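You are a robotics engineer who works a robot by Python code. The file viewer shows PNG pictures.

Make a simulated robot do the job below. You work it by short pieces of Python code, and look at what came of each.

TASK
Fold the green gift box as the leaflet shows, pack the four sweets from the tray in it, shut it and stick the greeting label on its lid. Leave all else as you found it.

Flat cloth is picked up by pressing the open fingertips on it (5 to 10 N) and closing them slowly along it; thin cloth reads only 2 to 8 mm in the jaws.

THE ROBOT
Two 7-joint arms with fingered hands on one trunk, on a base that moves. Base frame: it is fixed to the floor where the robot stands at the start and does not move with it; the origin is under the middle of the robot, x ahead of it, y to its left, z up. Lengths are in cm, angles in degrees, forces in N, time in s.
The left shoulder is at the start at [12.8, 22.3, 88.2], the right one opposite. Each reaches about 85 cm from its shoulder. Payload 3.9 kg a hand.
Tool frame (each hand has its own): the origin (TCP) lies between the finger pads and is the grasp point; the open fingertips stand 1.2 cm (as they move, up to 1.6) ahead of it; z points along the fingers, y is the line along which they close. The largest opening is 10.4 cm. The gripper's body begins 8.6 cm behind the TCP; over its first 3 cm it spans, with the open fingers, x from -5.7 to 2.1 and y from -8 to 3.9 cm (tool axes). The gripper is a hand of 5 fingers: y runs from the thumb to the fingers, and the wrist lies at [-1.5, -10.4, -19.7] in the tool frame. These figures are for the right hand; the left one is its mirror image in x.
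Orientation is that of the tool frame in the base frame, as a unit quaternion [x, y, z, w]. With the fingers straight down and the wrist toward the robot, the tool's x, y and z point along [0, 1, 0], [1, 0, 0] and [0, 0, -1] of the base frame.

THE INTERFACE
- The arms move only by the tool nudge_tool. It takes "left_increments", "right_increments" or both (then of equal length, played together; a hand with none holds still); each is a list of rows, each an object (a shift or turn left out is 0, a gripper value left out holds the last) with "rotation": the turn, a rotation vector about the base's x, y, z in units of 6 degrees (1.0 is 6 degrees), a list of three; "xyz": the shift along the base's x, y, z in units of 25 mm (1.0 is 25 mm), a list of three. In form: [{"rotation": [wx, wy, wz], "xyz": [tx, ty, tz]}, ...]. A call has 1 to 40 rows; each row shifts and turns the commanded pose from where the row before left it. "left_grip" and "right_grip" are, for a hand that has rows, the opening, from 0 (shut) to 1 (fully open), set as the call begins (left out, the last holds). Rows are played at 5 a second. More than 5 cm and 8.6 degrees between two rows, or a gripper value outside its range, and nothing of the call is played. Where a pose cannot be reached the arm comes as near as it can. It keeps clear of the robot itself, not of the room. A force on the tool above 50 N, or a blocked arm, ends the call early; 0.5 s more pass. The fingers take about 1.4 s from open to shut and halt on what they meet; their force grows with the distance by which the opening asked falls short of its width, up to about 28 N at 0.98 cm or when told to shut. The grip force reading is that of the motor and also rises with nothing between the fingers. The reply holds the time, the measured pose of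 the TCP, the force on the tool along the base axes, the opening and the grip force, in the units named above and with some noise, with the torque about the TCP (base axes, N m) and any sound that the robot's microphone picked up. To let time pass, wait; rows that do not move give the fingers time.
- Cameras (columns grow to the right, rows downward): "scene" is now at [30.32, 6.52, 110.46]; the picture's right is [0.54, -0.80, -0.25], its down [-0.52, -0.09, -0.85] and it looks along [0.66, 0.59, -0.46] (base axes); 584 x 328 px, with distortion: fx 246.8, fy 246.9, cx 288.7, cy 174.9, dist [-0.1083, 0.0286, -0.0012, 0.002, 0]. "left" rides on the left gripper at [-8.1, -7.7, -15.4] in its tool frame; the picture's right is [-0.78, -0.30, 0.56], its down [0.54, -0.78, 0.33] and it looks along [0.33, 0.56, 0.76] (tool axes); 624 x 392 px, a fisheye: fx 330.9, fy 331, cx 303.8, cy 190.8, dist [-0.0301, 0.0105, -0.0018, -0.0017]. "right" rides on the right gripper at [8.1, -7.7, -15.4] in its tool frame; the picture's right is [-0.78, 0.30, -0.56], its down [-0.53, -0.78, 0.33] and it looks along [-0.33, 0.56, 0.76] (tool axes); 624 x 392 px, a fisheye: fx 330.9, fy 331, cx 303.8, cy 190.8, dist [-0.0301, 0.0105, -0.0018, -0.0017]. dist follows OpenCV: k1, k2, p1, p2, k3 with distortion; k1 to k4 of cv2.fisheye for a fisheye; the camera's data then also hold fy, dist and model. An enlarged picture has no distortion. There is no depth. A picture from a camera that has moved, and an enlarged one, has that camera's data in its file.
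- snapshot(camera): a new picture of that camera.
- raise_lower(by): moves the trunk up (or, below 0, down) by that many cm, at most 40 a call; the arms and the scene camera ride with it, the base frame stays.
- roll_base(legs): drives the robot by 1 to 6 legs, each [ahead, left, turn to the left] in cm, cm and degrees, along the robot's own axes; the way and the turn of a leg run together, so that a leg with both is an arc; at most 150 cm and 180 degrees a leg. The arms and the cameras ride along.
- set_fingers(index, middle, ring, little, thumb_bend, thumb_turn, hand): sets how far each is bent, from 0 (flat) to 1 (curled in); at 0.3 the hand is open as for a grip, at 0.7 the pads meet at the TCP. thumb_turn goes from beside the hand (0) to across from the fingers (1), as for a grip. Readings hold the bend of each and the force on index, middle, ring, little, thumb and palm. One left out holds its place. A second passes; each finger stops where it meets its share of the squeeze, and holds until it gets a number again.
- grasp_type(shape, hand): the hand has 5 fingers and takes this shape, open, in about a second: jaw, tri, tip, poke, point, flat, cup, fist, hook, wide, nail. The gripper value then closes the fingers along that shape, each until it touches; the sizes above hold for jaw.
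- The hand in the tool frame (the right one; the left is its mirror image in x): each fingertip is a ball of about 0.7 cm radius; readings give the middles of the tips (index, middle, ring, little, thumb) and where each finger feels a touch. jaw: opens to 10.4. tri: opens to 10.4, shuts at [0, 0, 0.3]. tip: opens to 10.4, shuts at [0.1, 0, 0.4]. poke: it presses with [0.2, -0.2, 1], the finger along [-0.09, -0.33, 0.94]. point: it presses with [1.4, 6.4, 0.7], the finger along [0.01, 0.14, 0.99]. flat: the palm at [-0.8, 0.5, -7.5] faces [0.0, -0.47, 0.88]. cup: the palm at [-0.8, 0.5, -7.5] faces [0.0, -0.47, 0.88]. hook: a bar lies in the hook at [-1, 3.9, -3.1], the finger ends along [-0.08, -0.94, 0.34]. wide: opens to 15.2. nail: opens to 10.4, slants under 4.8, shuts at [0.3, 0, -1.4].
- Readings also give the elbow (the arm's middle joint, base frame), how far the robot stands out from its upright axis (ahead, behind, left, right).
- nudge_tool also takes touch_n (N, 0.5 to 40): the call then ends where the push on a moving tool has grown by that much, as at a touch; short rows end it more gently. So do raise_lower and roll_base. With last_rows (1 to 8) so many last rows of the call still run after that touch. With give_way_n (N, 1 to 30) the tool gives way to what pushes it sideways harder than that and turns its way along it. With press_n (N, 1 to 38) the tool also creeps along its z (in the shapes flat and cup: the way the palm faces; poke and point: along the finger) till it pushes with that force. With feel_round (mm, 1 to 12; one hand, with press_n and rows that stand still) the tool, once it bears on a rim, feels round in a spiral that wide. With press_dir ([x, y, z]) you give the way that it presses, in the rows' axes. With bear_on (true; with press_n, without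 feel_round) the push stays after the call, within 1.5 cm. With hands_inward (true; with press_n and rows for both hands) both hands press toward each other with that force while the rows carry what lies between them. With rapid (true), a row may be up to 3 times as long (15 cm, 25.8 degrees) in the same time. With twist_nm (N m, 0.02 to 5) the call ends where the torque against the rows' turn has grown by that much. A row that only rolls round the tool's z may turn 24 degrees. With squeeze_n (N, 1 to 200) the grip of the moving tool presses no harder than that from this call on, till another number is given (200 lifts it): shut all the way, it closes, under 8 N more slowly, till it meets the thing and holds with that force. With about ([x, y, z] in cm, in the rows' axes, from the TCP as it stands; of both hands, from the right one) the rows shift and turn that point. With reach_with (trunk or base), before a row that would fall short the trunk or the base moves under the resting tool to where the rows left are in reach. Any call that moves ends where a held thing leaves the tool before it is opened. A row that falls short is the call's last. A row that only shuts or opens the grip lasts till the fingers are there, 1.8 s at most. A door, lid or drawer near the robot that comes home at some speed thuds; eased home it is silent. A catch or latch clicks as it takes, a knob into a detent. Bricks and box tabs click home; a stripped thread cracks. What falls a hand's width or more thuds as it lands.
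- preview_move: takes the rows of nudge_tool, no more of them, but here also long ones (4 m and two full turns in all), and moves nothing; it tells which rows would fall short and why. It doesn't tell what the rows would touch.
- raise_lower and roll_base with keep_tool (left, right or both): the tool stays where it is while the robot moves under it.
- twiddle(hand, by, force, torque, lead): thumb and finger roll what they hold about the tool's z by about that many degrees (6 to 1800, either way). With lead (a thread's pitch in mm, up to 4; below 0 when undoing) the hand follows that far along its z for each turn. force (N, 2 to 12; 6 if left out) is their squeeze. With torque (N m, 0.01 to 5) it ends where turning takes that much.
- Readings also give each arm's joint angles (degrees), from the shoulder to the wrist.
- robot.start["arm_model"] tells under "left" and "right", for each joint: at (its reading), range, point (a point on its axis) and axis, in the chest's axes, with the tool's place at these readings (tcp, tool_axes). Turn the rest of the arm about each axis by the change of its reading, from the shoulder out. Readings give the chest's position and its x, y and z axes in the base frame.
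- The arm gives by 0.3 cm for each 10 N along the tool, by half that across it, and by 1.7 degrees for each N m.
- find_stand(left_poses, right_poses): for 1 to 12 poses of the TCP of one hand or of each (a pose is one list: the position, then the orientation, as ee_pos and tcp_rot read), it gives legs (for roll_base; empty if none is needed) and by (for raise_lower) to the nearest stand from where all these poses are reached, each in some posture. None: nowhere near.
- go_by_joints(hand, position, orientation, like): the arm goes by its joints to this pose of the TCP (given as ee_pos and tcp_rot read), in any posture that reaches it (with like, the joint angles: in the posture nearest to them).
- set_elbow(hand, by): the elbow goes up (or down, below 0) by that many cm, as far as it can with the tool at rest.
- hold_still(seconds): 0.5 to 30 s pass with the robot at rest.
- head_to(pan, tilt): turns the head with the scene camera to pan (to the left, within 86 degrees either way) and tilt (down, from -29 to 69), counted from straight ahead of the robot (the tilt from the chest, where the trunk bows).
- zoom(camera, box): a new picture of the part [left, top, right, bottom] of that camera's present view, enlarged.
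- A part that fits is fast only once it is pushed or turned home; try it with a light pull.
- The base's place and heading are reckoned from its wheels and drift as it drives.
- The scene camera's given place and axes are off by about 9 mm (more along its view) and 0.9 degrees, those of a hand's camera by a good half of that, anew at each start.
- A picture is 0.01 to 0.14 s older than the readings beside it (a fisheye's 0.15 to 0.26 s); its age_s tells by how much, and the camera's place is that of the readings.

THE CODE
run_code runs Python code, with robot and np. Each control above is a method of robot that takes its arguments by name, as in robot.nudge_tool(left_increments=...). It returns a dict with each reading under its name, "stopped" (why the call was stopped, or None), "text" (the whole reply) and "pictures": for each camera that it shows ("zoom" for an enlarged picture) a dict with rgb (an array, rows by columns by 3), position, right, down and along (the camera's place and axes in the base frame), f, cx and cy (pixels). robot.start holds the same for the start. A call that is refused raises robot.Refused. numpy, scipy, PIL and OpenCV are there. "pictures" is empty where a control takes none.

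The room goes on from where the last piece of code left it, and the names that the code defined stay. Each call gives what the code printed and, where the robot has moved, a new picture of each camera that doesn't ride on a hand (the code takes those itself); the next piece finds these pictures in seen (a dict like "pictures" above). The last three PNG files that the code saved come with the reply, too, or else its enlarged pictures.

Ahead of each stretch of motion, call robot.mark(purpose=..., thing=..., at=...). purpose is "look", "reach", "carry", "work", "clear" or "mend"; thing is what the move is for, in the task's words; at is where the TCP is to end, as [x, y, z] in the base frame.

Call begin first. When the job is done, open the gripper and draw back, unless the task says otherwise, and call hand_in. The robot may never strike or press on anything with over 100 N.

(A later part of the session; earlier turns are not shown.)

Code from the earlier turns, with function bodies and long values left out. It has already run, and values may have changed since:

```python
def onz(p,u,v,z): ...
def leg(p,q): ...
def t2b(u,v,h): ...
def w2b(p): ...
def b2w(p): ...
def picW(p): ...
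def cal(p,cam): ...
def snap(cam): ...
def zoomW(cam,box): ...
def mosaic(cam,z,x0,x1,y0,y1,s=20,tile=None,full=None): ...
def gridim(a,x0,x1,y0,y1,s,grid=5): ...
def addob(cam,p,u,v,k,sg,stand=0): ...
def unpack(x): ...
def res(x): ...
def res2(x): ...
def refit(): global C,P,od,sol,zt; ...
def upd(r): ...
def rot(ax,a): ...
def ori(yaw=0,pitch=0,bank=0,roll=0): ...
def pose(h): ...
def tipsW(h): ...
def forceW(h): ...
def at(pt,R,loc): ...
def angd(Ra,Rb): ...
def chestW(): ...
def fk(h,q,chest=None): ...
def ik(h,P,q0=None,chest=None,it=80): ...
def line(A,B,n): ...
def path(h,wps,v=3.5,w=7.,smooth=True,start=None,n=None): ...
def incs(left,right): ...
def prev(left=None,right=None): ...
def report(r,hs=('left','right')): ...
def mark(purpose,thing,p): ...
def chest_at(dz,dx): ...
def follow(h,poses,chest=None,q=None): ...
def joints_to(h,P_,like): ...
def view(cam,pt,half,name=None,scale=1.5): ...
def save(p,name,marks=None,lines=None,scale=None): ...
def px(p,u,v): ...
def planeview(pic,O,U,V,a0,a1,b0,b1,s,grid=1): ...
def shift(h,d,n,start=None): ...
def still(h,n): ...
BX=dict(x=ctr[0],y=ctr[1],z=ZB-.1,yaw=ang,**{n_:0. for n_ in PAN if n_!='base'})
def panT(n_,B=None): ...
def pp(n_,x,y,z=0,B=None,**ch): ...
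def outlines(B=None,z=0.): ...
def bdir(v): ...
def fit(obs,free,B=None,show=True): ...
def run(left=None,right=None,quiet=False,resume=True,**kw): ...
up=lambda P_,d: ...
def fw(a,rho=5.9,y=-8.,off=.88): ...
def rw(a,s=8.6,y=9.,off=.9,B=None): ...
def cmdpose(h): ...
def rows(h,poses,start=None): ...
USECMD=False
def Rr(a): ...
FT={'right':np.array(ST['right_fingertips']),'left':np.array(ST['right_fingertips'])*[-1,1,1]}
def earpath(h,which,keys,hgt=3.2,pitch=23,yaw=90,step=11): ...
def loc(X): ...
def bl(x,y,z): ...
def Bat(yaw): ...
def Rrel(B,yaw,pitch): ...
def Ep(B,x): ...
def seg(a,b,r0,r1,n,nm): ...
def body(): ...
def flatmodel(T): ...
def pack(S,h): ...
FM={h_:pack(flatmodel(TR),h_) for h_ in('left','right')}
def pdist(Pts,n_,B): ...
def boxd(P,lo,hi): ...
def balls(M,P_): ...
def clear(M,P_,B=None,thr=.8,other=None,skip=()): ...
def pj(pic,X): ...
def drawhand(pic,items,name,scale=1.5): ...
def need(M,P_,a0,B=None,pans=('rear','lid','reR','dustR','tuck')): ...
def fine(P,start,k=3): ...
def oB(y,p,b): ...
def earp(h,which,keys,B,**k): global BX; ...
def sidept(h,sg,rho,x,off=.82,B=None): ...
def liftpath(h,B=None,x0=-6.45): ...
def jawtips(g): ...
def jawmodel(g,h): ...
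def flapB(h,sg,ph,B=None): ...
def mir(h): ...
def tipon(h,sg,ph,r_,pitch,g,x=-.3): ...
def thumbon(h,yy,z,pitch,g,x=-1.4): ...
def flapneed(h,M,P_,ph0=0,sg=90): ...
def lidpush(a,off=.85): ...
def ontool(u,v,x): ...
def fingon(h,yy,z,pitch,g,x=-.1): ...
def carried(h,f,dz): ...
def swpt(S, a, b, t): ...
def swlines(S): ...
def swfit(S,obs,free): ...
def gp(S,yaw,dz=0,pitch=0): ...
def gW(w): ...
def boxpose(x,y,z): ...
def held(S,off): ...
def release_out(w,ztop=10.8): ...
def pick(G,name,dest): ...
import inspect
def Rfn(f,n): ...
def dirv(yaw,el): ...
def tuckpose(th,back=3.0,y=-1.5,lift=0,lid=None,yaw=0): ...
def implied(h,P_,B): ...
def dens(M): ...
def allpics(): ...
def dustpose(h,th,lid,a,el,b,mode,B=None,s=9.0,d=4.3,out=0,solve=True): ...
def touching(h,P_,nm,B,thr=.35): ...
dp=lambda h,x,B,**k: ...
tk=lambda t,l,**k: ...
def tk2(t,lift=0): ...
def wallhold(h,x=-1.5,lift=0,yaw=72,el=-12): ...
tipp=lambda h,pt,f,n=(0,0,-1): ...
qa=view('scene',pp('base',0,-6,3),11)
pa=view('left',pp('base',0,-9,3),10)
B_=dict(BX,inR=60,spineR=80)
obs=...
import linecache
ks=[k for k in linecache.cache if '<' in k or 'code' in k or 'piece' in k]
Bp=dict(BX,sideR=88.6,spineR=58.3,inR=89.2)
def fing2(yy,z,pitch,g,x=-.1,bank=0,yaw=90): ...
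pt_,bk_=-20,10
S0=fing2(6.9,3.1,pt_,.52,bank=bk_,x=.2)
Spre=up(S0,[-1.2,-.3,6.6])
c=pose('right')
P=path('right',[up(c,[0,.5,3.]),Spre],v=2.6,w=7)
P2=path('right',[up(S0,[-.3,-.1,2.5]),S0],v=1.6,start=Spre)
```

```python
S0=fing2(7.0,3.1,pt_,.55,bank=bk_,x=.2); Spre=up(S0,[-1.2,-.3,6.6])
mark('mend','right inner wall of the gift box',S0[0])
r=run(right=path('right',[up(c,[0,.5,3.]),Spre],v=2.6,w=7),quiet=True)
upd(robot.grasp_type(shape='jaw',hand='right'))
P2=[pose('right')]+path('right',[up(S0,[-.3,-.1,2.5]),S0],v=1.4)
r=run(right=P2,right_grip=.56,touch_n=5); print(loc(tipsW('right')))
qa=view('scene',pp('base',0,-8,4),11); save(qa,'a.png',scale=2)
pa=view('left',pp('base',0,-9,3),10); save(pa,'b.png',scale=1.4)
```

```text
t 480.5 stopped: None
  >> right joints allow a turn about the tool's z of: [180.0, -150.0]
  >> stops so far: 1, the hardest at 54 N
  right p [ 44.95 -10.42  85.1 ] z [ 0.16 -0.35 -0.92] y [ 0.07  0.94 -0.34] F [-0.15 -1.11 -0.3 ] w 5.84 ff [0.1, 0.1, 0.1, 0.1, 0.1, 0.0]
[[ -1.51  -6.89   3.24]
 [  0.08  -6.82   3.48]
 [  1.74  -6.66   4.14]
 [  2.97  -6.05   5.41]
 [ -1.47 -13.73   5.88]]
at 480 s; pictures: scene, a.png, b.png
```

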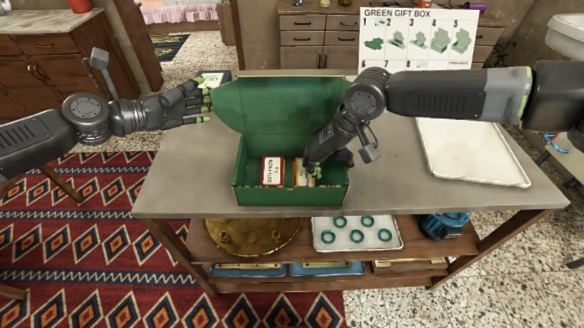

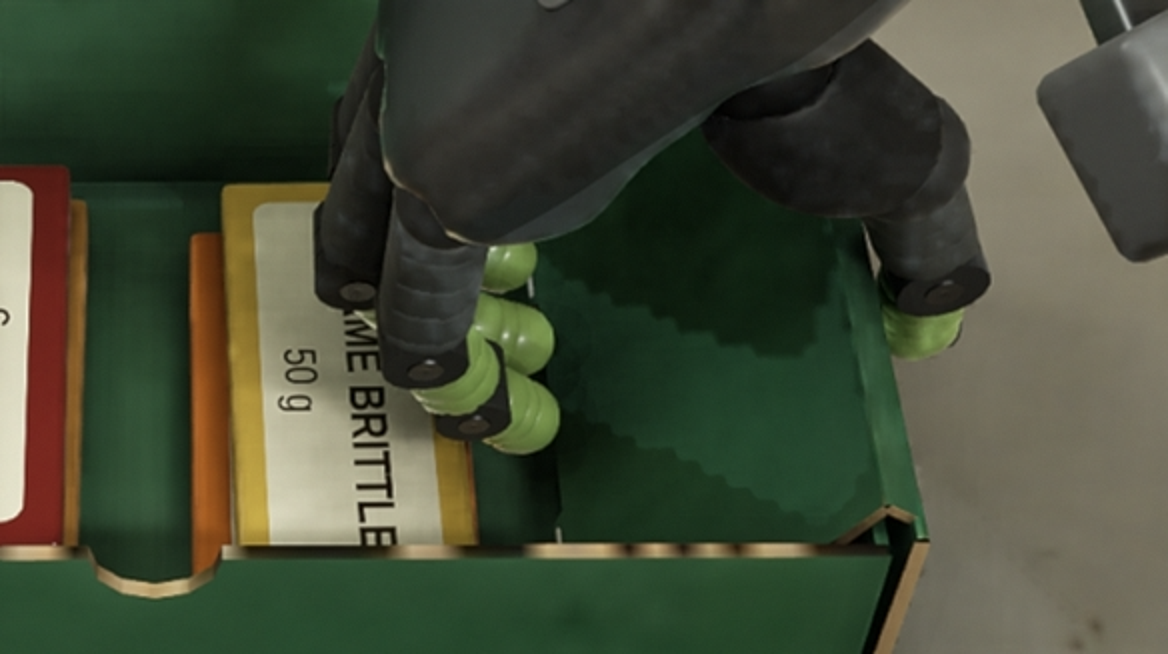

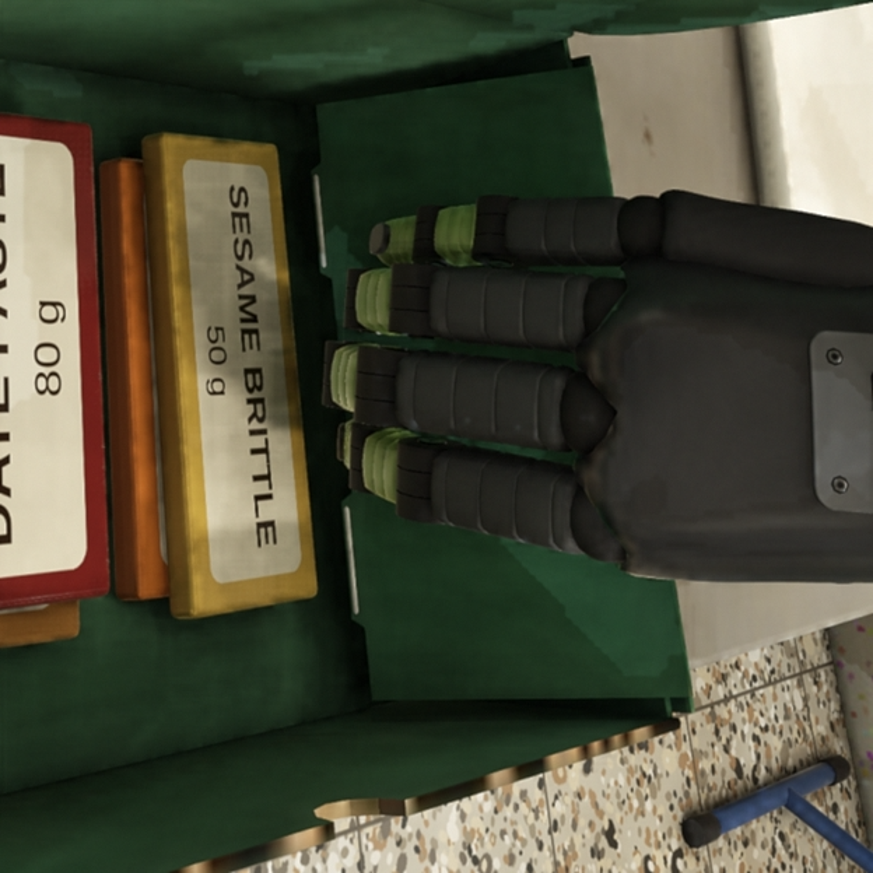

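```python
S1=fing2(10.7,2.4,pt_,.12,bank=bk_,x=.2); print(S1[0]-pose('right')[0])
mark('mend','right inner wall of the gift box',S1[0])
r=run(right=line(pose('right'),S1,5)+[S1]*4,right_grip=0.,squeeze_n=7); print(loc(tipsW('right')))
qa=view('scene',pp('base',0,-8,4),11); save(qa,'a.png',lines=outlines(BX),scale=2)
pa=view('left',pp('base',0,-10,2),9); save(pa,'b.png',scale=1.6)
```

```text
[ 0.2  -1.7  -1.71]
t 482.7 stopped: None
  >> left_mean force: [0.04, 0.0, -0.12]
  >> right_mean force: [-0.47, -0.43, 0.25]
  >> right_touch: [-, -, -, [-4.3, 0.67, -0.85], [0.22, -2.26, -4.03]]
  >> right joints allow a turn about the tool's z of: [180.0, -150.0]
  >> stops so far: 1, the hardest at 54 N
  right p [ 45.1  -11.95  83.5 ] z [ 0.16 -0.35 -0.92] y [ 0.07  0.94 -0.34] F [ 0.23 -0.6   0.  ] w 2.9 ff [0.0, 0.1, 0.1, 1.1, 1.6, 0.1]
[[ -1.4   -8.81   1.76]
 [  0.2   -9.28   2.23]
 [  1.79  -9.37   2.99]
 [  2.99 -10.1    4.69]
 [ -1.15 -13.12   3.47]]
at 483 s; pictures: scene, a.png, b.png
```

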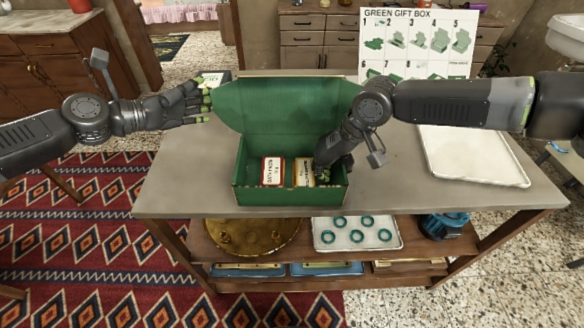

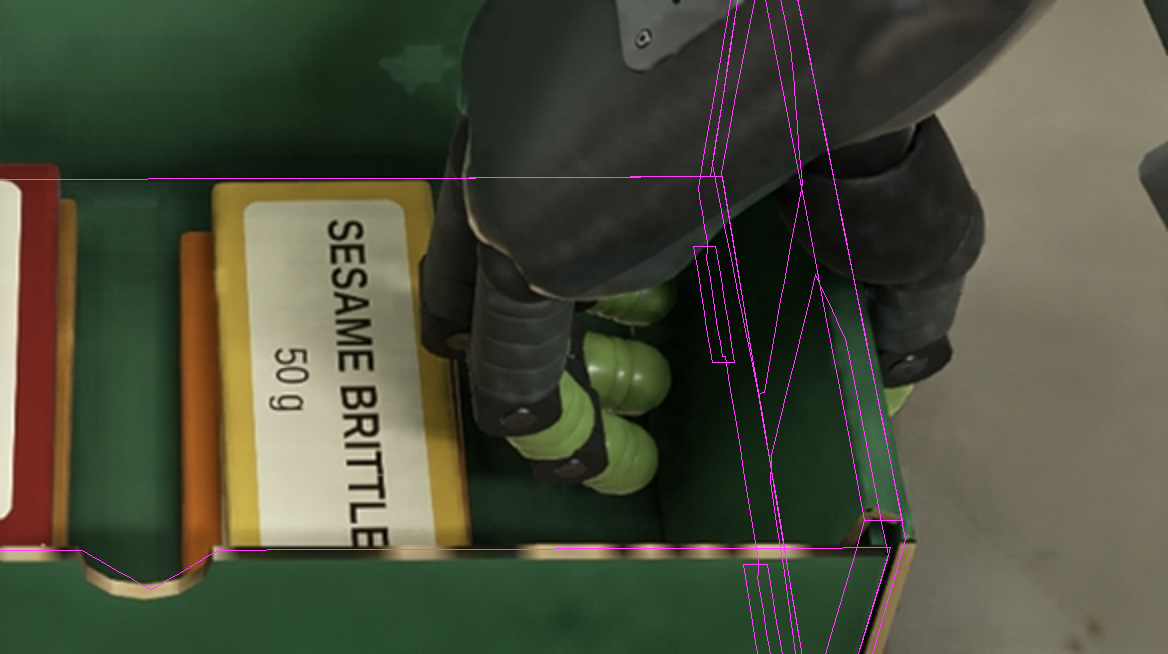

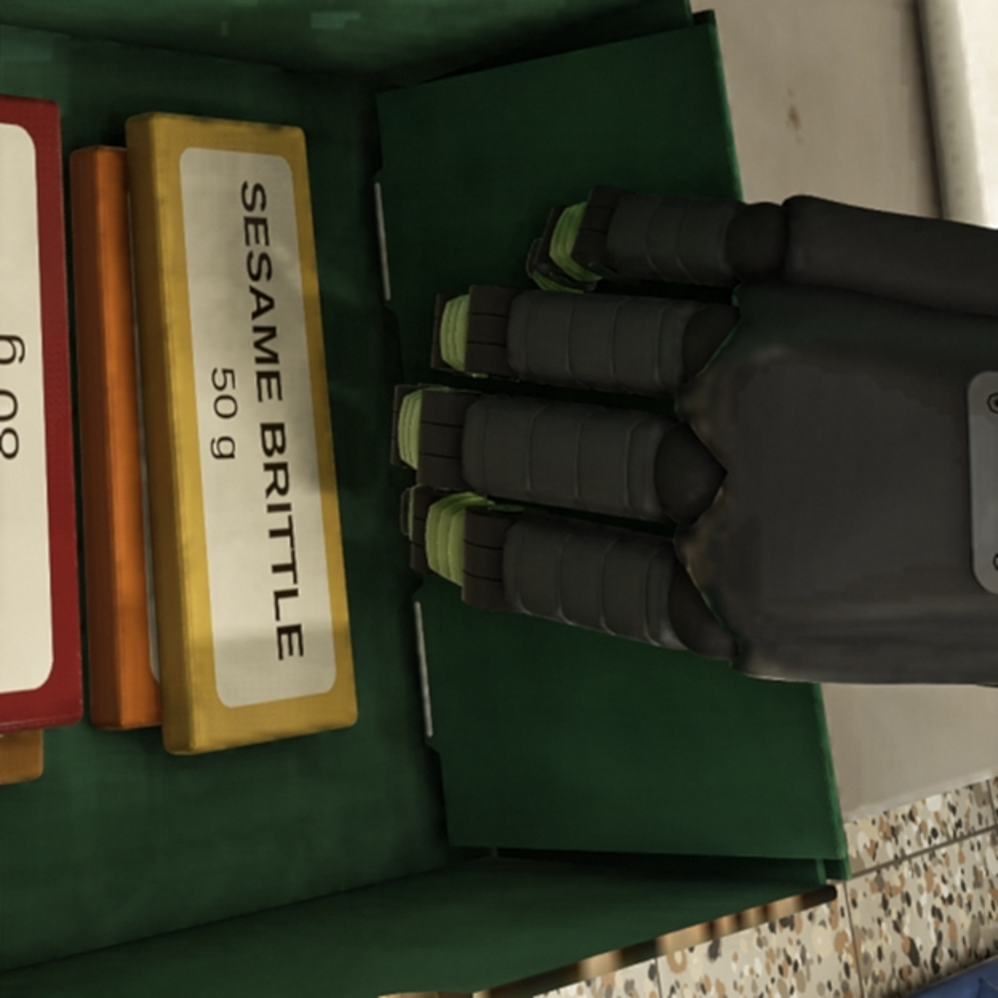

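```python
p0,R0=pose('right'); t=(p0+[0,-.25,.3],R0)
r=run(right=line((p0,R0),t,2)+[t]*5,right_grip=0.,squeeze_n=22); print(loc(tipsW('right')))
qa=view('scene',pp('base',0,-8,4),11); save(qa,'a.png',lines=outlines(BX),scale=2)
pa=view('left',pp('base',0,-10,2),9); save(pa,'b.png',scale=1.6)
```

```text
t 484.3 stopped: None
  >> left_mean force: [0.04, 0.42, -0.03]
  >> right_mean force: [-0.82, -0.35, -0.81]
  >> right_touch: [[0.54, 1.55, 0.41], [-1.01, 1.5, 0.58], [-2.73, 1.38, 0.11], -, [0.08, 0.29, -0.27]]
  >> right joints allow a turn about the tool's z of: [180.0, -150.0]
  >> stops so far: 1, the hardest at 54 N
  right p [ 45.03 -12.25  83.75] z [ 0.16 -0.34 -0.93] y [ 0.07  0.94 -0.34] F [-0.07  0.44 -0.9 ] w 1.97 ff [6.6, 4.8, 1.2, 0.1, 11.9, 0.0]
[[ -1.57 -10.2    2.45]
 [  0.16 -10.19   2.83]
 [  1.58 -10.16   3.46]
 [  2.93  -9.54   4.64]
 [ -1.21 -11.97   3.63]]
at 484 s; pictures: scene, a.png, b.png
```

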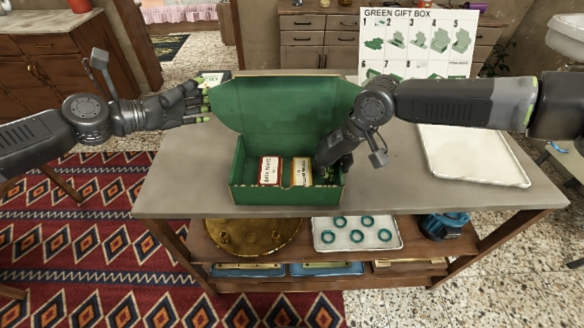

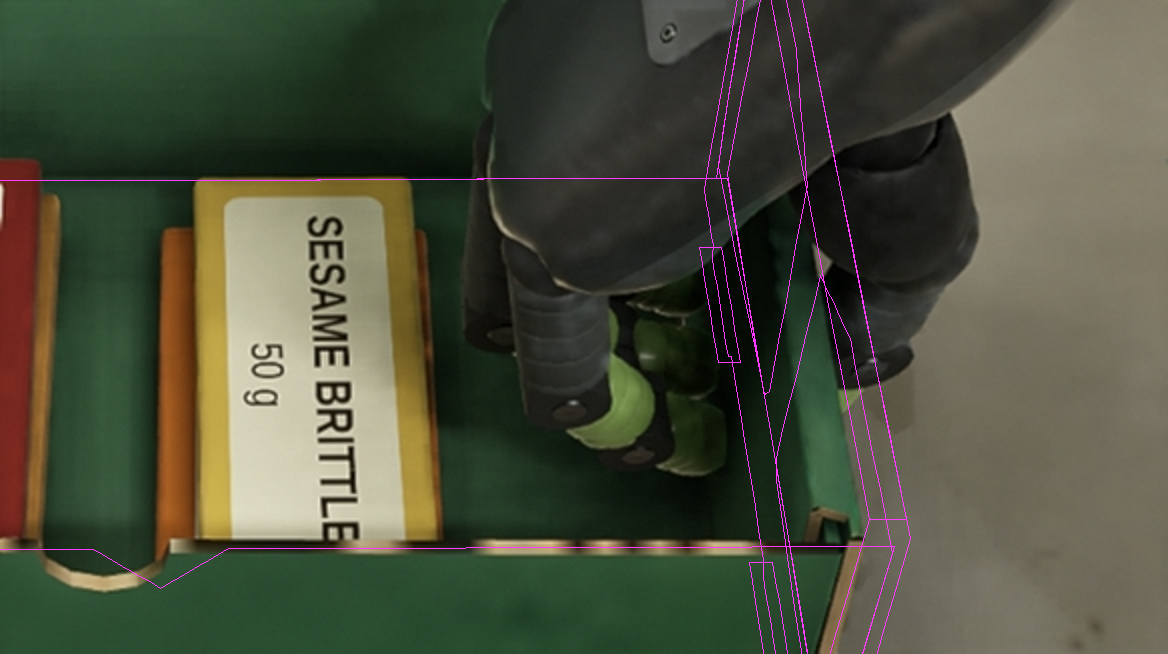

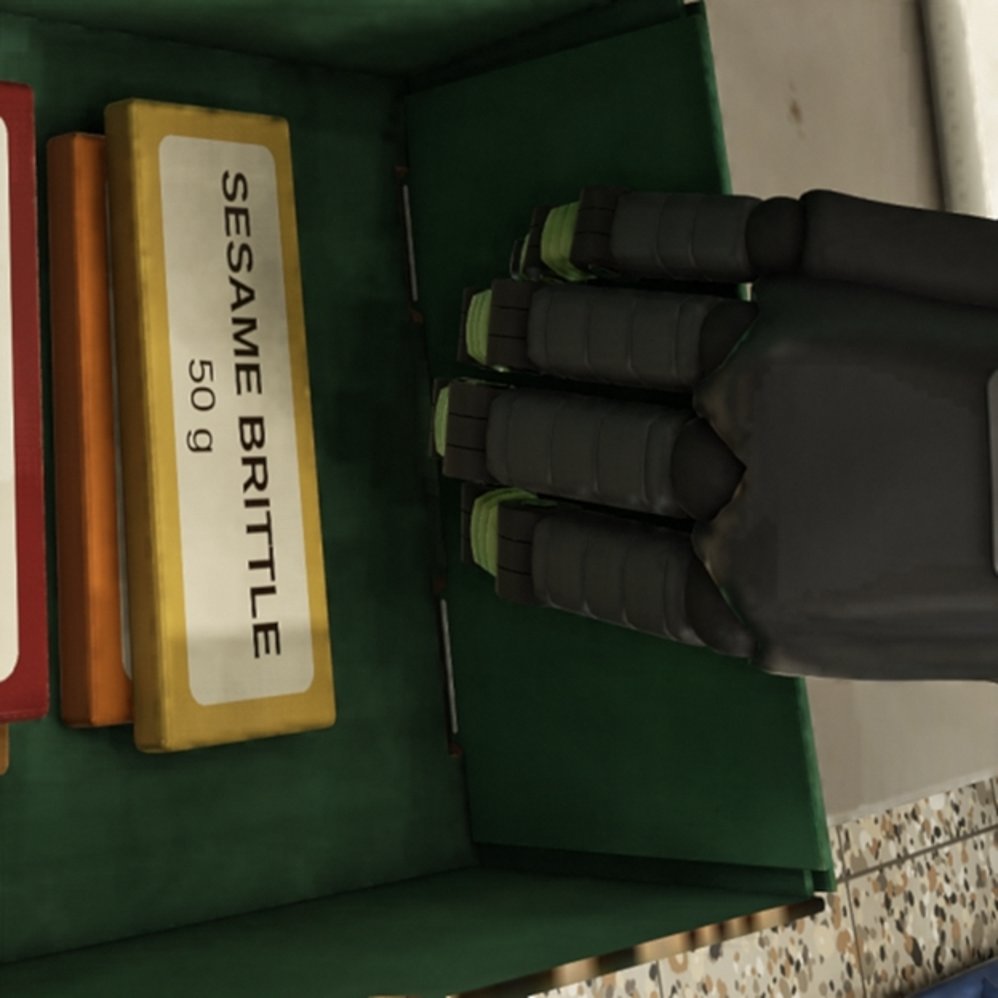

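```python
pa=view('left',pp('base',-4.15,-10.7,.3),2.8); save(pa,'a.png',scale=1.4)
qa=view('scene',pp('base',-7.3,-10.9,7),3.5); save(qa,'b.png',scale=2)
pr=snap('right'); save(pr,'c.png',lines=outlines(BX),scale=2)
print(r['text'][-600:])
```

```text
7]]
right_touch: [[0.54, 1.55, 0.41], [-1.01, 1.5, 0.58], [-2.73, 1.38, 0.11], -, [0.08, 0.29, -0.27]]
right_joint angles: [109.6, 32.6, -115.8, 94.1, 102.1, -51.7, -34.4]
right_elbow: [133.14, 1.78, 114.45]
right joints allow a turn about the tool's z of: [180.0, -150.0]
trunk travel left (down, up): [-20.7, 18.4]
robot x, y, heading: [106.3, -40.83, 107.8]
stands out: [65.0, 42.3, 57.7, 46.1]
chest position: [106.85, -42.56, 109.41]
chest axes: [[-0.3028, 0.9477, -0.1011], [-0.9525, -0.3044, -0.0009], [-0.0316, 0.0961, 0.9949]]
head pan, tilt: [0.1, 44.0]
stops so far: 1, the hardest at 54 N
at 484 s; pictures: a.png, b.png, c.png
```

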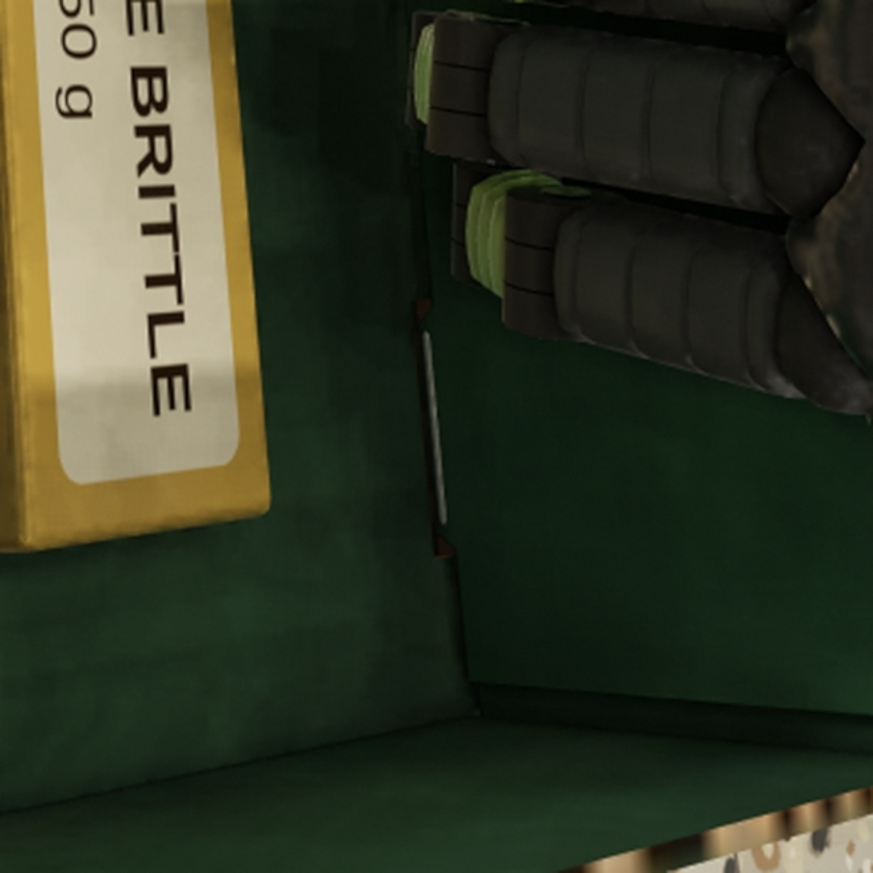

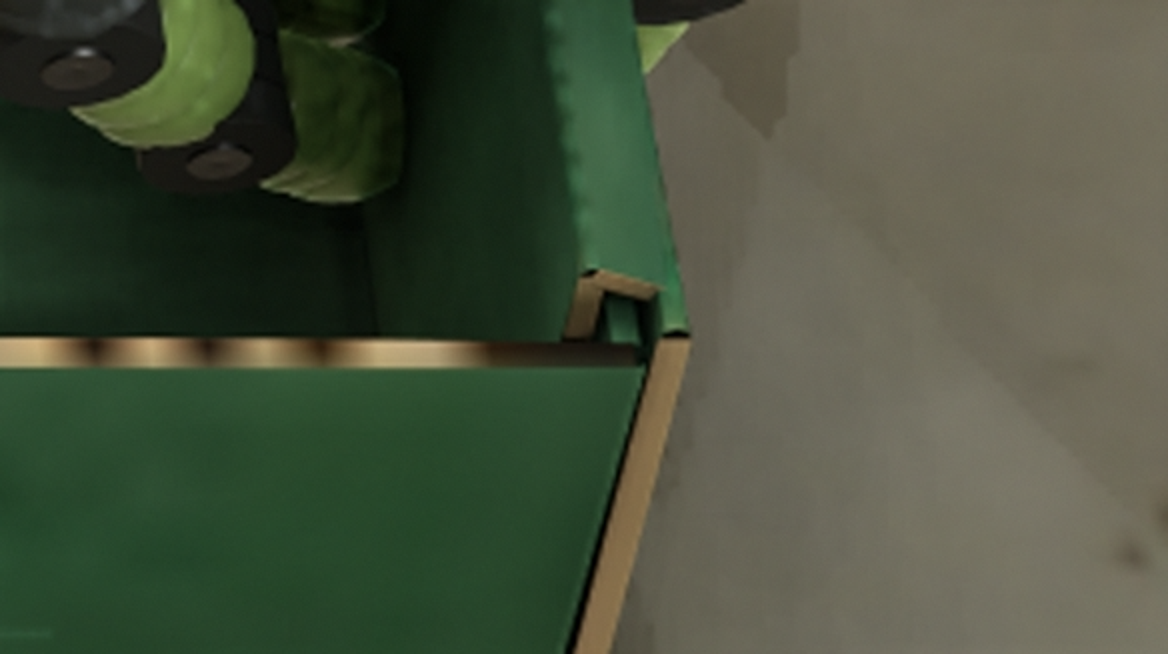

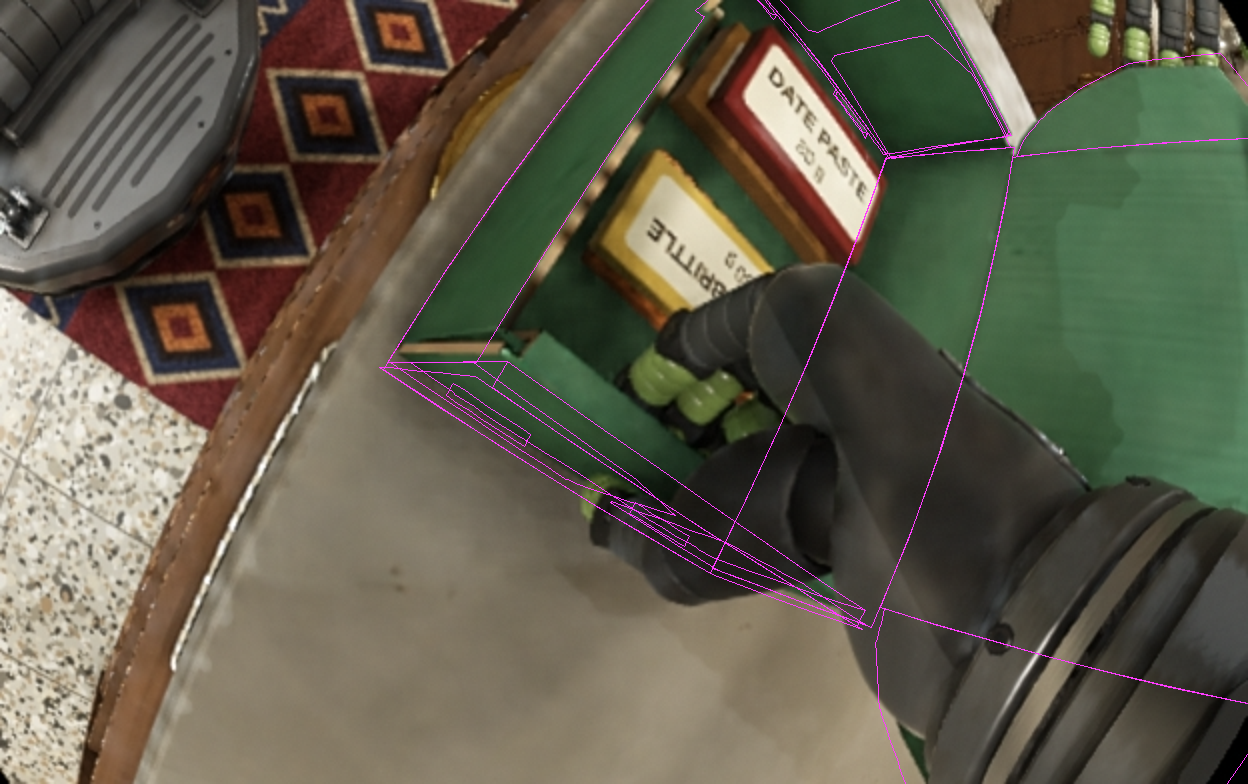

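```python
p0,R0=pose('right'); cen=tipsW('right')[[0,1,4]].mean(0); Rn=rot('x',-4)@R0
print('y',Rn[:,1])
tl=(cen-p0)@R0; t=at(cen+[0,0,-1.15],Rn,tl)
print(clear(jawmodel(.12,'right'),t,dict(BX,y=BX['y']+.9),1.5,skip=('reR','feR','inR','sideR','spineR')))
r=run(right=line((p0,R0),t,5)+[t]*3,right_grip=0.,squeeze_n=28,resume=False); print(loc(tipsW('right')))
pa=view('left',pp('base',-4.15,-10.7,.3),2.8); save(pa,'a.png',scale=1.4)
qa=view('scene',pp('base',-7.3,-10.9,7),3.5); save(qa,'b.png',scale=2)
```

```text
y [ 0.07  0.91 -0.4 ]
['base/indextip 0.5+', 'table/indextip 0.7']
t 486.0 stopped: None
  >> left_mean force: [0.3, -0.1, -0.01]
  >> right_mean force: [2.25, -2.28, 14.44]
  >> right_touch: [[0.57, 1.3, 0.45], [-1.3, 1.33, 0.74], [-2.74, 1.16, 0.14], -, [-0.07, 0.1, -0.07]]
  >> right joints allow a turn about the tool's z of: [180.0, -150.0]
  >> stops so far: 1, the hardest at 54 N
  right p [ 45.09 -11.96  83.34] z [ 0.16 -0.39 -0.91] y [ 0.07  0.92 -0.39] F [-3.09 -0.79 15.1 ] w 1.7 ff [12.0, 8.4, 0.6, 0.1, 21.9, 0.0]
[[ -1.6  -10.21   2.24]
 [  0.06 -10.07   2.51]
 [  1.62  -9.93   3.11]
 [  3.05  -9.61   4.38]
 [ -1.26 -12.07   3.16]]
at 486 s; pictures: scene, a.png, b.png
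```

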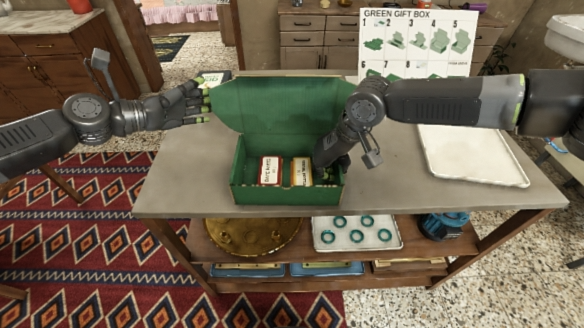

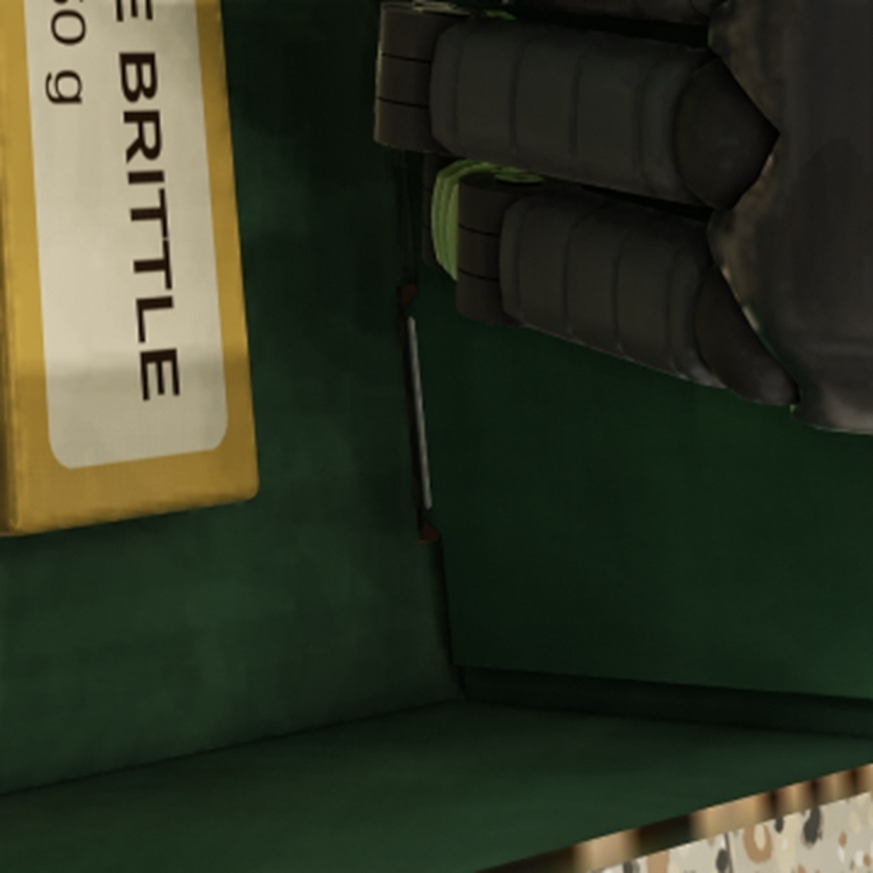

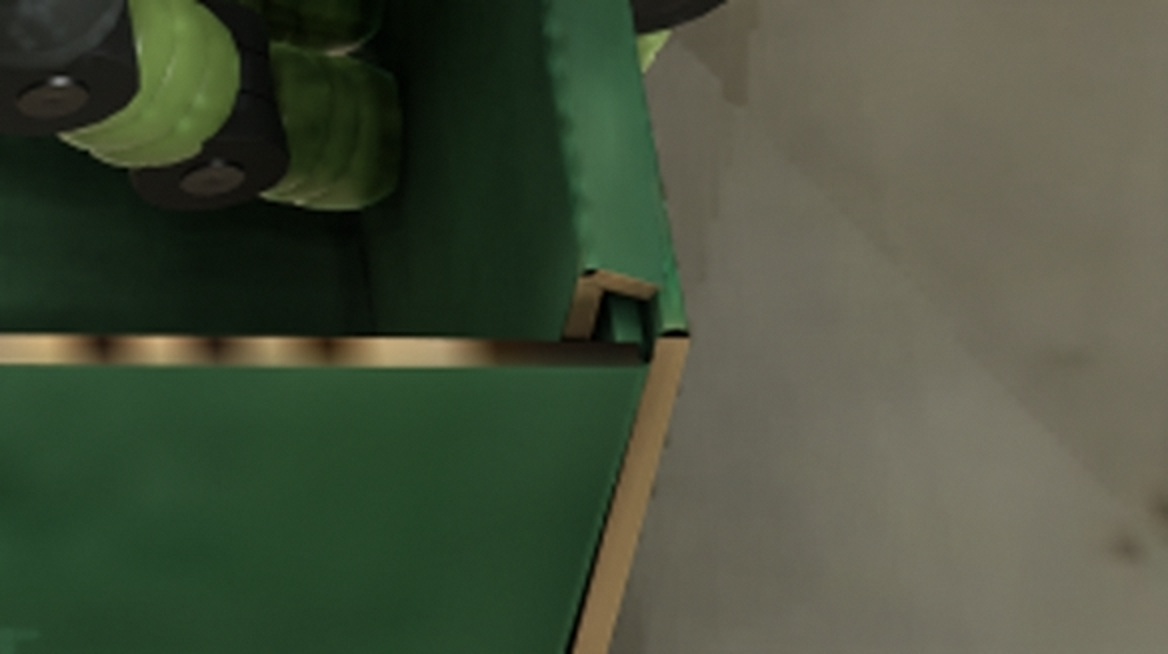

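```python
pA=view('scene',pp('base',0,0,3),17); save(pA,'a.png',lines=outlines(dict(BX,y=BX['y']+.9)),scale=2)
pC=view('left',pp('base',0,0,5),17); save(pC,'b.png',lines=outlines(dict(BX,y=BX['y']+.9)),scale=1.8)
```

```text
at 486 s; pictures: a.png, b.png
```

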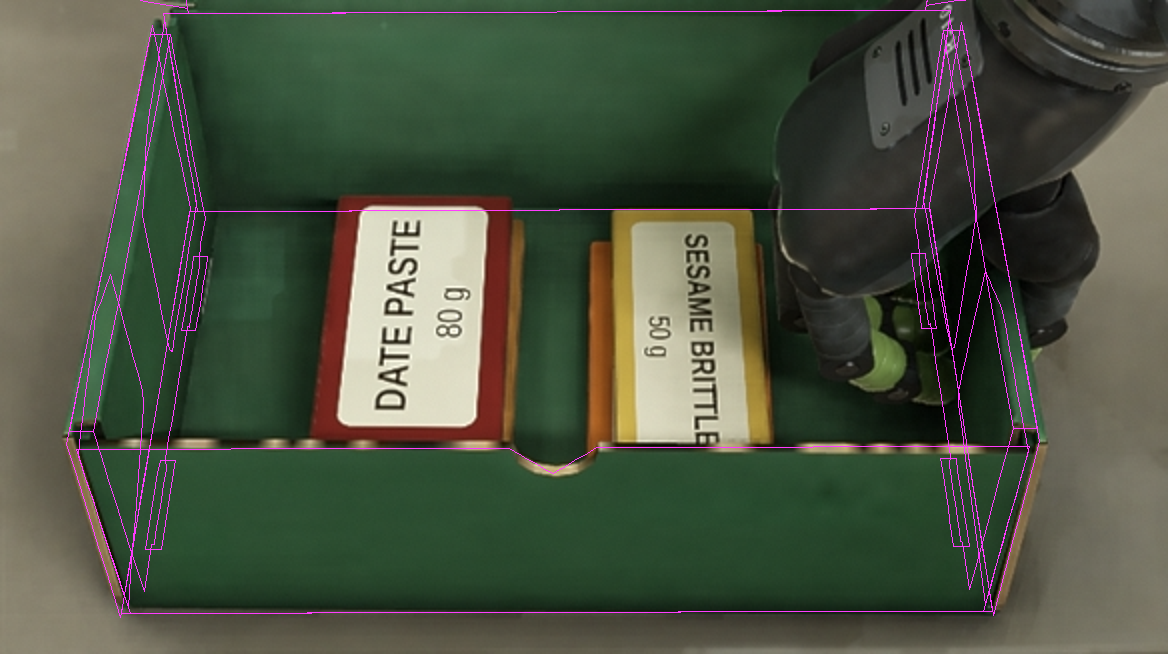

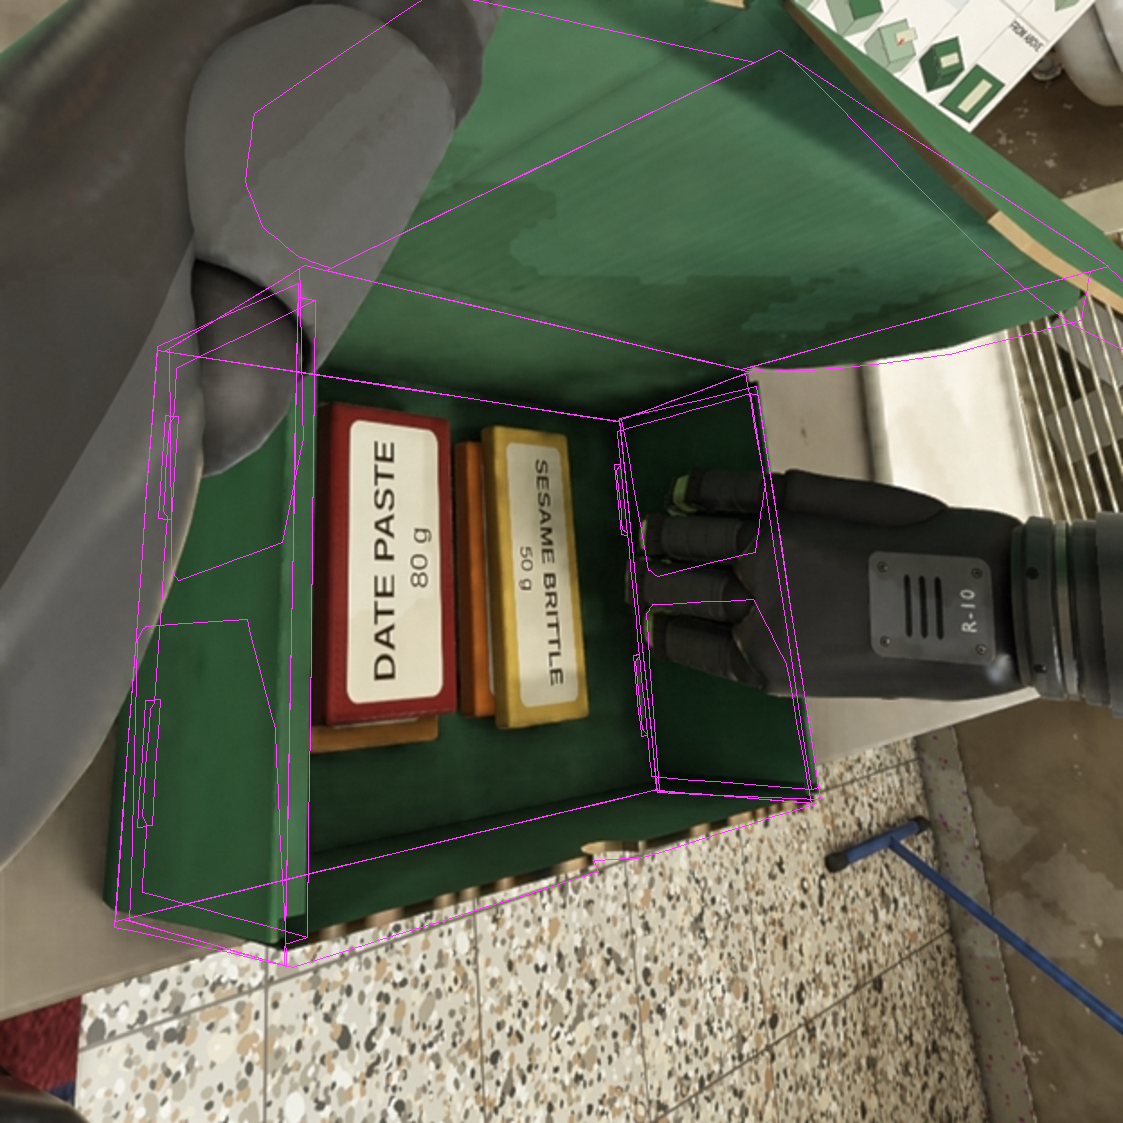

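```python
BX.update(sideR=89,spineR=72,inR=108)
qa=view('scene',pp('base',-7.3,-10.9,7),3.5)
obs=[(px(pA,128,607),'base',-7.87,12.15),(px(pA,996,611),'base',-7.87,-12.15),(px(pA,82,441),'front',-15.6,11.9),(px(pA,1034,450),'front',-15.6,-11.9),(px(pA,556,468),'front',-14.5,0),(px(pA,176,10),'rear',15.65,11.9),(px(pA,1043,444),'sideR',-8,-19.95),
(px(pC,108,903),'base',-7.87,12.15),(px(pC,280,944),'sideL',-8,19.95),(px(pC,750,369),'lid',15.65,-11.15),(px(pC,656,790),'base',-7.75,-11.5),(px(pC,757,383),'sideR',8,-19.95)]
fit(obs,['x','y','yaw','front','rear'])
other=(jawmodel(.1,'right'),pose('right'))
ridge=pp('spineR',-5.6,-20.4,-.1); print(loc([ridge]),ridge)
def sp(yaw,el,x=-5.6,lift=0,bank=0):
    f=dirv(BX['yaw']+yaw,el); R=Rfn(f,[0,0,-1]); R=rot(f,bank)@R; return at(pp('base',x,-11.72,8.08+.72+lift),R,FT['left'][1])
for yaw in(-35,-50,-65):
  for el in(-35,-50,-62):
    P_=sp(yaw,el); q_,e,ea,J=ik('left',P_); print(yaw,el,clear(FM['left'],P_,BX,1.0,other=other),q_.round(0),round(e,1))
```

```text
{'x': 46.53, 'y': 0.41, 'yaw': -1.44, 'front': 87.51, 'rear': 84.94} res [0.15 0.05 0.04 0.07 0.05 0.11 0.14 0.27 0.16 0.24 0.34 0.26]
[[ -5.63 -11.96   8.08]] [ 40.6  -11.4   88.28]
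-35 -35 ['feR/middle 0.5+', 'sideR/middle 0.3+', 'spineR/middle -0.1-', 'inR/middle -0.1-', 'other palm/little 0.6'] [ 94.  21. -95. 125.  46. -73.  75.] 0.0
-35 -50 ['feR/middle 0.5+', 'sideR/middle 0.3+', 'spineR/middle -0.1-', 'inR/middle -0.1-', 'other palm/ringf 0.3'] [104.  16. -94. 114.  73. -73.  65.] 0.0
-35 -62 ['feR/middle 0.5+', 'sideR/middle 0.3+', 'spineR/middle -0.1-', 'inR/middle -0.1-', 'other cam/thenar -0.3'] [107.  11. -93. 102.  90. -78.  55.] 0.0
-50 -35 ['front/index 0.8+', 'feR/middle 0.5+', 'sideR/middle 0.3+', 'spineR/middle -0.1-', 'inR/middle -0.1-', 'other palm/little -0.7'] [ 90.  29. -91. 122.  55. -60.  49.] 0.0
-50 -50 ['feR/middle 0.5+', 'sideR/middle 0.3+', 'spineR/middle -0.1-', 'inR/middle -0.1-', 'other palm/little -0.7'] [100.  22. -91. 112.  77. -69.  42.] 0.0
-50 -62 ['feR/middle 0.5+', 'sideR/middle 0.3+', 'spineR/middle -0.1-', 'inR/middle -0.1-', 'other palm/little -1.1'] [105.  15. -91. 100.  91. -78.  35.] 0.0
-65 -35 ['front/index 0.7+', 'feR/middle 0.5+', 'sideR/middle 0.3+', 'spineR/middle -0.1-', 'inR/middle -0.1-', 'other palm/little -1.6'] [ 86.  33. -85. 114.  71. -54.  18.] 0.0
-65 -50 ['front/index 0.9+', 'feR/middle 0.5+', 'sideR/middle 0.3+', 'spineR/middle -0.1-', 'inR/middle -0.1-', 'other palm/little -1.3'] [ 96.  25. -87. 106.  84. -68.  16.] 0.0
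-65 -62 ['feR/middle 0.5+', 'sideR/middle 0.3+', 'spineR/middle -0.1-', 'inR/middle -0.1-', 'other palm/little -1.5'] [103.  16. -89.  96.  94. -78.  14.] 0.0
at 486 s; pictures: 819_zoom.png
```

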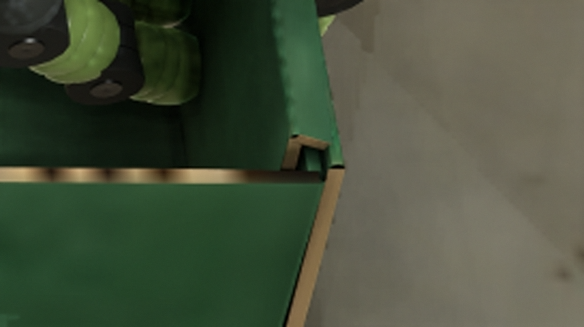

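```python
def gap(PL_,PR_,MR=None):
    MR=MR or jawmodel(.1,'right'); X=balls(FM['left'],PL_); Y=balls(MR,PR_); D=np.linalg.norm(X[:,None]-Y[None],axis=2)-FM['left'][1][:,None]-MR[1][None]; i,j=np.unravel_index(D.argmin(),D.shape); return round(D[i,j],1),FM['left'][2][i],MR[2][j]
p0,R0=pose('right'); cen=tipsW('right')[[0,1,4]].mean(0); tl=(cen-p0)@R0
for db,dpt in((0,0),(7,5)):
    Rn=rot('y',db)@rot('x',dpt)@R0; PR_=at(cen+[0,0,.1],Rn,tl); print('R',Rn[:,1],Rn[:,2],clear(jawmodel(.1,'right'),PR_,BX,2.5,skip=('reR','feR','inR','sideR','spineR','base')))
    res=[]
    for yaw in(-15,-25,-35,-45):
      for el in(-35,-45,-55):
        for bank in(-25,-10,0,15):
            P_=sp(yaw,el,x=-6.4,bank=bank); c=clear(FM['left'],P_,BX,.6,skip=('spineR','inR','sideR','feR'))
            if not c: res.append((gap(P_,PR_),yaw,el,bank))
    for el in(-35,-45,-55): print(sorted([x for x in res if x[2]==el],key=lambda x:-x[0][0])[:3])
```

```text
R [ 0.07  0.92 -0.39] [ 0.16 -0.39 -0.91] ['table/indextip 1.6']
[((np.float64(1.5), 'middle', 'thenar'), -15, -35, -10), ((np.float64(1.5), 'middle', 'thenar'), -15, -35, 0), ((np.float64(1.5), 'ringf', 'palm'), -15, -35, 15)]
[((np.float64(1.5), 'middle', 'thenar'), -25, -45, -10), ((np.float64(1.5), 'ringf', 'palm'), -45, -45, -25), ((np.float64(1.4), 'ringf', 'palm'), -25, -45, 0)]
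[((np.float64(0.8), 'little', 'palm'), -35, -55, 0), ((np.float64(0.7), 'little', 'palm'), -25, -55, 15), ((np.float64(0.6), 'thenar', 'cam'), -35, -55, -10)]
R [ 0.03  0.95 -0.31] [ 0.05 -0.31 -0.95] ['tuck/wrist 2.2+', 'table/indextip 1.6']
[((np.float64(2.6), 'middle', 'thenar'), -15, -35, -10), ((np.float64(2.6), 'middle', 'thenar'), -15, -35, 0), ((np.float64(2.6), 'ringf', 'palm'), -25, -35, -10)]
[((np.float64(2.6), 'middle', 'thenar'), -15, -45, -10), ((np.float64(2.6), 'ringf', 'palm'), -15, -45, 0), ((np.float64(2.6), 'middle', 'thenar'), -25, -45, -25)]
[((np.float64(2.4), 'ringf', 'palm'), -25, -55, -10), ((np.float64(2.2), 'ringf', 'palm'), -45, -55, -25), ((np.float64(2.1), 'ringf', 'palm'), -25, -55, 0)]
at 486 s; pictures: none, as the robot has not moved
```

```python
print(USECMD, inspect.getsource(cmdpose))
Rn=rot('y',7)@rot('x',5)@R0; PR_=at(cen+[0,0,.05],Rn,tl)
Lp=sp(-27,-45,x=-6.3,bank=-10,lift=1.0)
PL=path('left',[tipp('left',[49,17,96],dirv(-42,-26),dirv(-132,-25)),tipp('left',[41,3,94.5],dirv(-36,-36),dirv(-126,-70)),up(Lp,[-.5,.5,1.8]),Lp],v=3.4)
PR=line(pose('right'),PR_,5)
r=prev(left=PL,right=PR); print(len(PL))
for k,a_ in enumerate(PL):
    c=clear(FM['left'],a_,BX,1.0); g_=gap(a_,PR_)
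    if c or g_[0]<3: print(k,c,g_)
```

```text
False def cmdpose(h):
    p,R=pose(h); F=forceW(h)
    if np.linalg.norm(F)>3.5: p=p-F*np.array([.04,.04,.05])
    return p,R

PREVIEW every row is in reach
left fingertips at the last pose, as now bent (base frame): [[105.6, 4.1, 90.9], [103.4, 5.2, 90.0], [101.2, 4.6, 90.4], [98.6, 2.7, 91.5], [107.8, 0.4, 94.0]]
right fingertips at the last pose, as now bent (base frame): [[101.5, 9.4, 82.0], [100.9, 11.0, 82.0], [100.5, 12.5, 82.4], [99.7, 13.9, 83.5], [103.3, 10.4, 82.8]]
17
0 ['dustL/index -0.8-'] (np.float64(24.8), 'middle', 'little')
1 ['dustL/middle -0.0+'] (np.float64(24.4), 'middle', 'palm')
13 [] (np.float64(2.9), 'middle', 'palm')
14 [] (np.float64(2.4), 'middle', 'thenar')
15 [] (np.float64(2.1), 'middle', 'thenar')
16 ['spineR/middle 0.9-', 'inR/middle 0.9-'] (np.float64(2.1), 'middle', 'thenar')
at 486 s; pictures: scene
```

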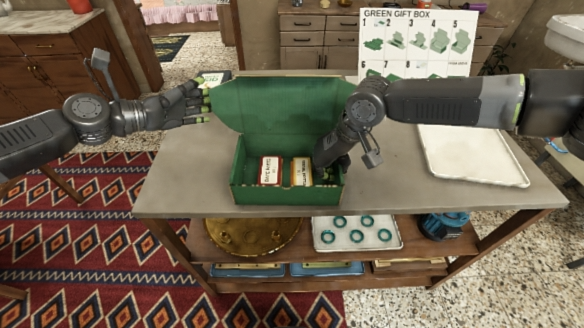

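```python
PL=path('left',[up(pose('left'),[-2.,2.6,0]),tipp('left',[49,18.5,96],dirv(-42,-26),dirv(-132,-25)),tipp('left',[41,3,94.5],dirv(-36,-36),dirv(-126,-70)),up(Lp,[-.5,.5,1.8]),Lp],v=3.4)
bad=[(k,clear(FM['left'],a_,BX,.3)) for k,a_ in enumerate(PL) if clear(FM['left'],a_,BX,.3)]; print(bad)
mark('mend','right inner wall of the gift box',Lp[0])
if not bad:
    USECMD=True
    r=run(left=PL,right=PR,right_grip=0.,squeeze_n=7,resume=False)
    USECMD=False
    print(loc(tipsW('left')),loc(tipsW('right')))
qa=view('scene',pp('base',-5,-11,7),7); save(qa,'a.png',lines=outlines(BX),scale=2)
pr=view('right',pp('base',-6,-11.7,8),4); save(pr,'b.png',lines=outlines(BX),scale=1.4)
pl=view('left',pp('base',-6,-11.7,8),6); save(pl,'c.png',lines=outlines(BX),scale=1.4)
```

```text
[]
t 490.7 stopped: None
  >> right_touch: [[0.61, 1.17, 0.44], [-1.09, 1.35, 0.61], -, -, [0.03, 0.08, 0.16]]
  >> left joints allow a turn about the tool's z of: [150.0, -110.0]
  >> right joints allow a turn about the tool's z of: [70.0, -140.0]
  >> stops so far: 1, the hardest at 54 N
  left p [29.49 -8.5  89.59] z [-0.15 -0.07 -0.99] y [ 0.92 -0.37 -0.11] F [0.43 0.7  0.4 ] w 0.02 ff [0.1, 0.0, 0.0, 0.0, 0.0, 0.1]
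  right p [ 44.9  -12.36  83.46] z [ 0.04 -0.32 -0.95] y [ 0.03  0.95 -0.32] F [-1.1 -0.8  0.4] w 1.06 ff [1.2, 2.3, 0.0, 0.1, 4.3, 0.0]
[[ -7.94 -13.6   10.83]
 [ -6.29 -11.82   9.96]
 [ -6.3   -9.49  10.17]
 [ -7.42  -6.56  11.44]
 [-12.11 -14.74  13.92]] [[ -1.89 -11.2    2.41]
 [ -0.22 -11.31   2.34]
 [  1.41 -11.01   2.79]
 [  2.96 -10.65   4.03]
 [ -1.35 -13.36   3.24]]
at 491 s; pictures: scene, a.png, b.png, c.png
```

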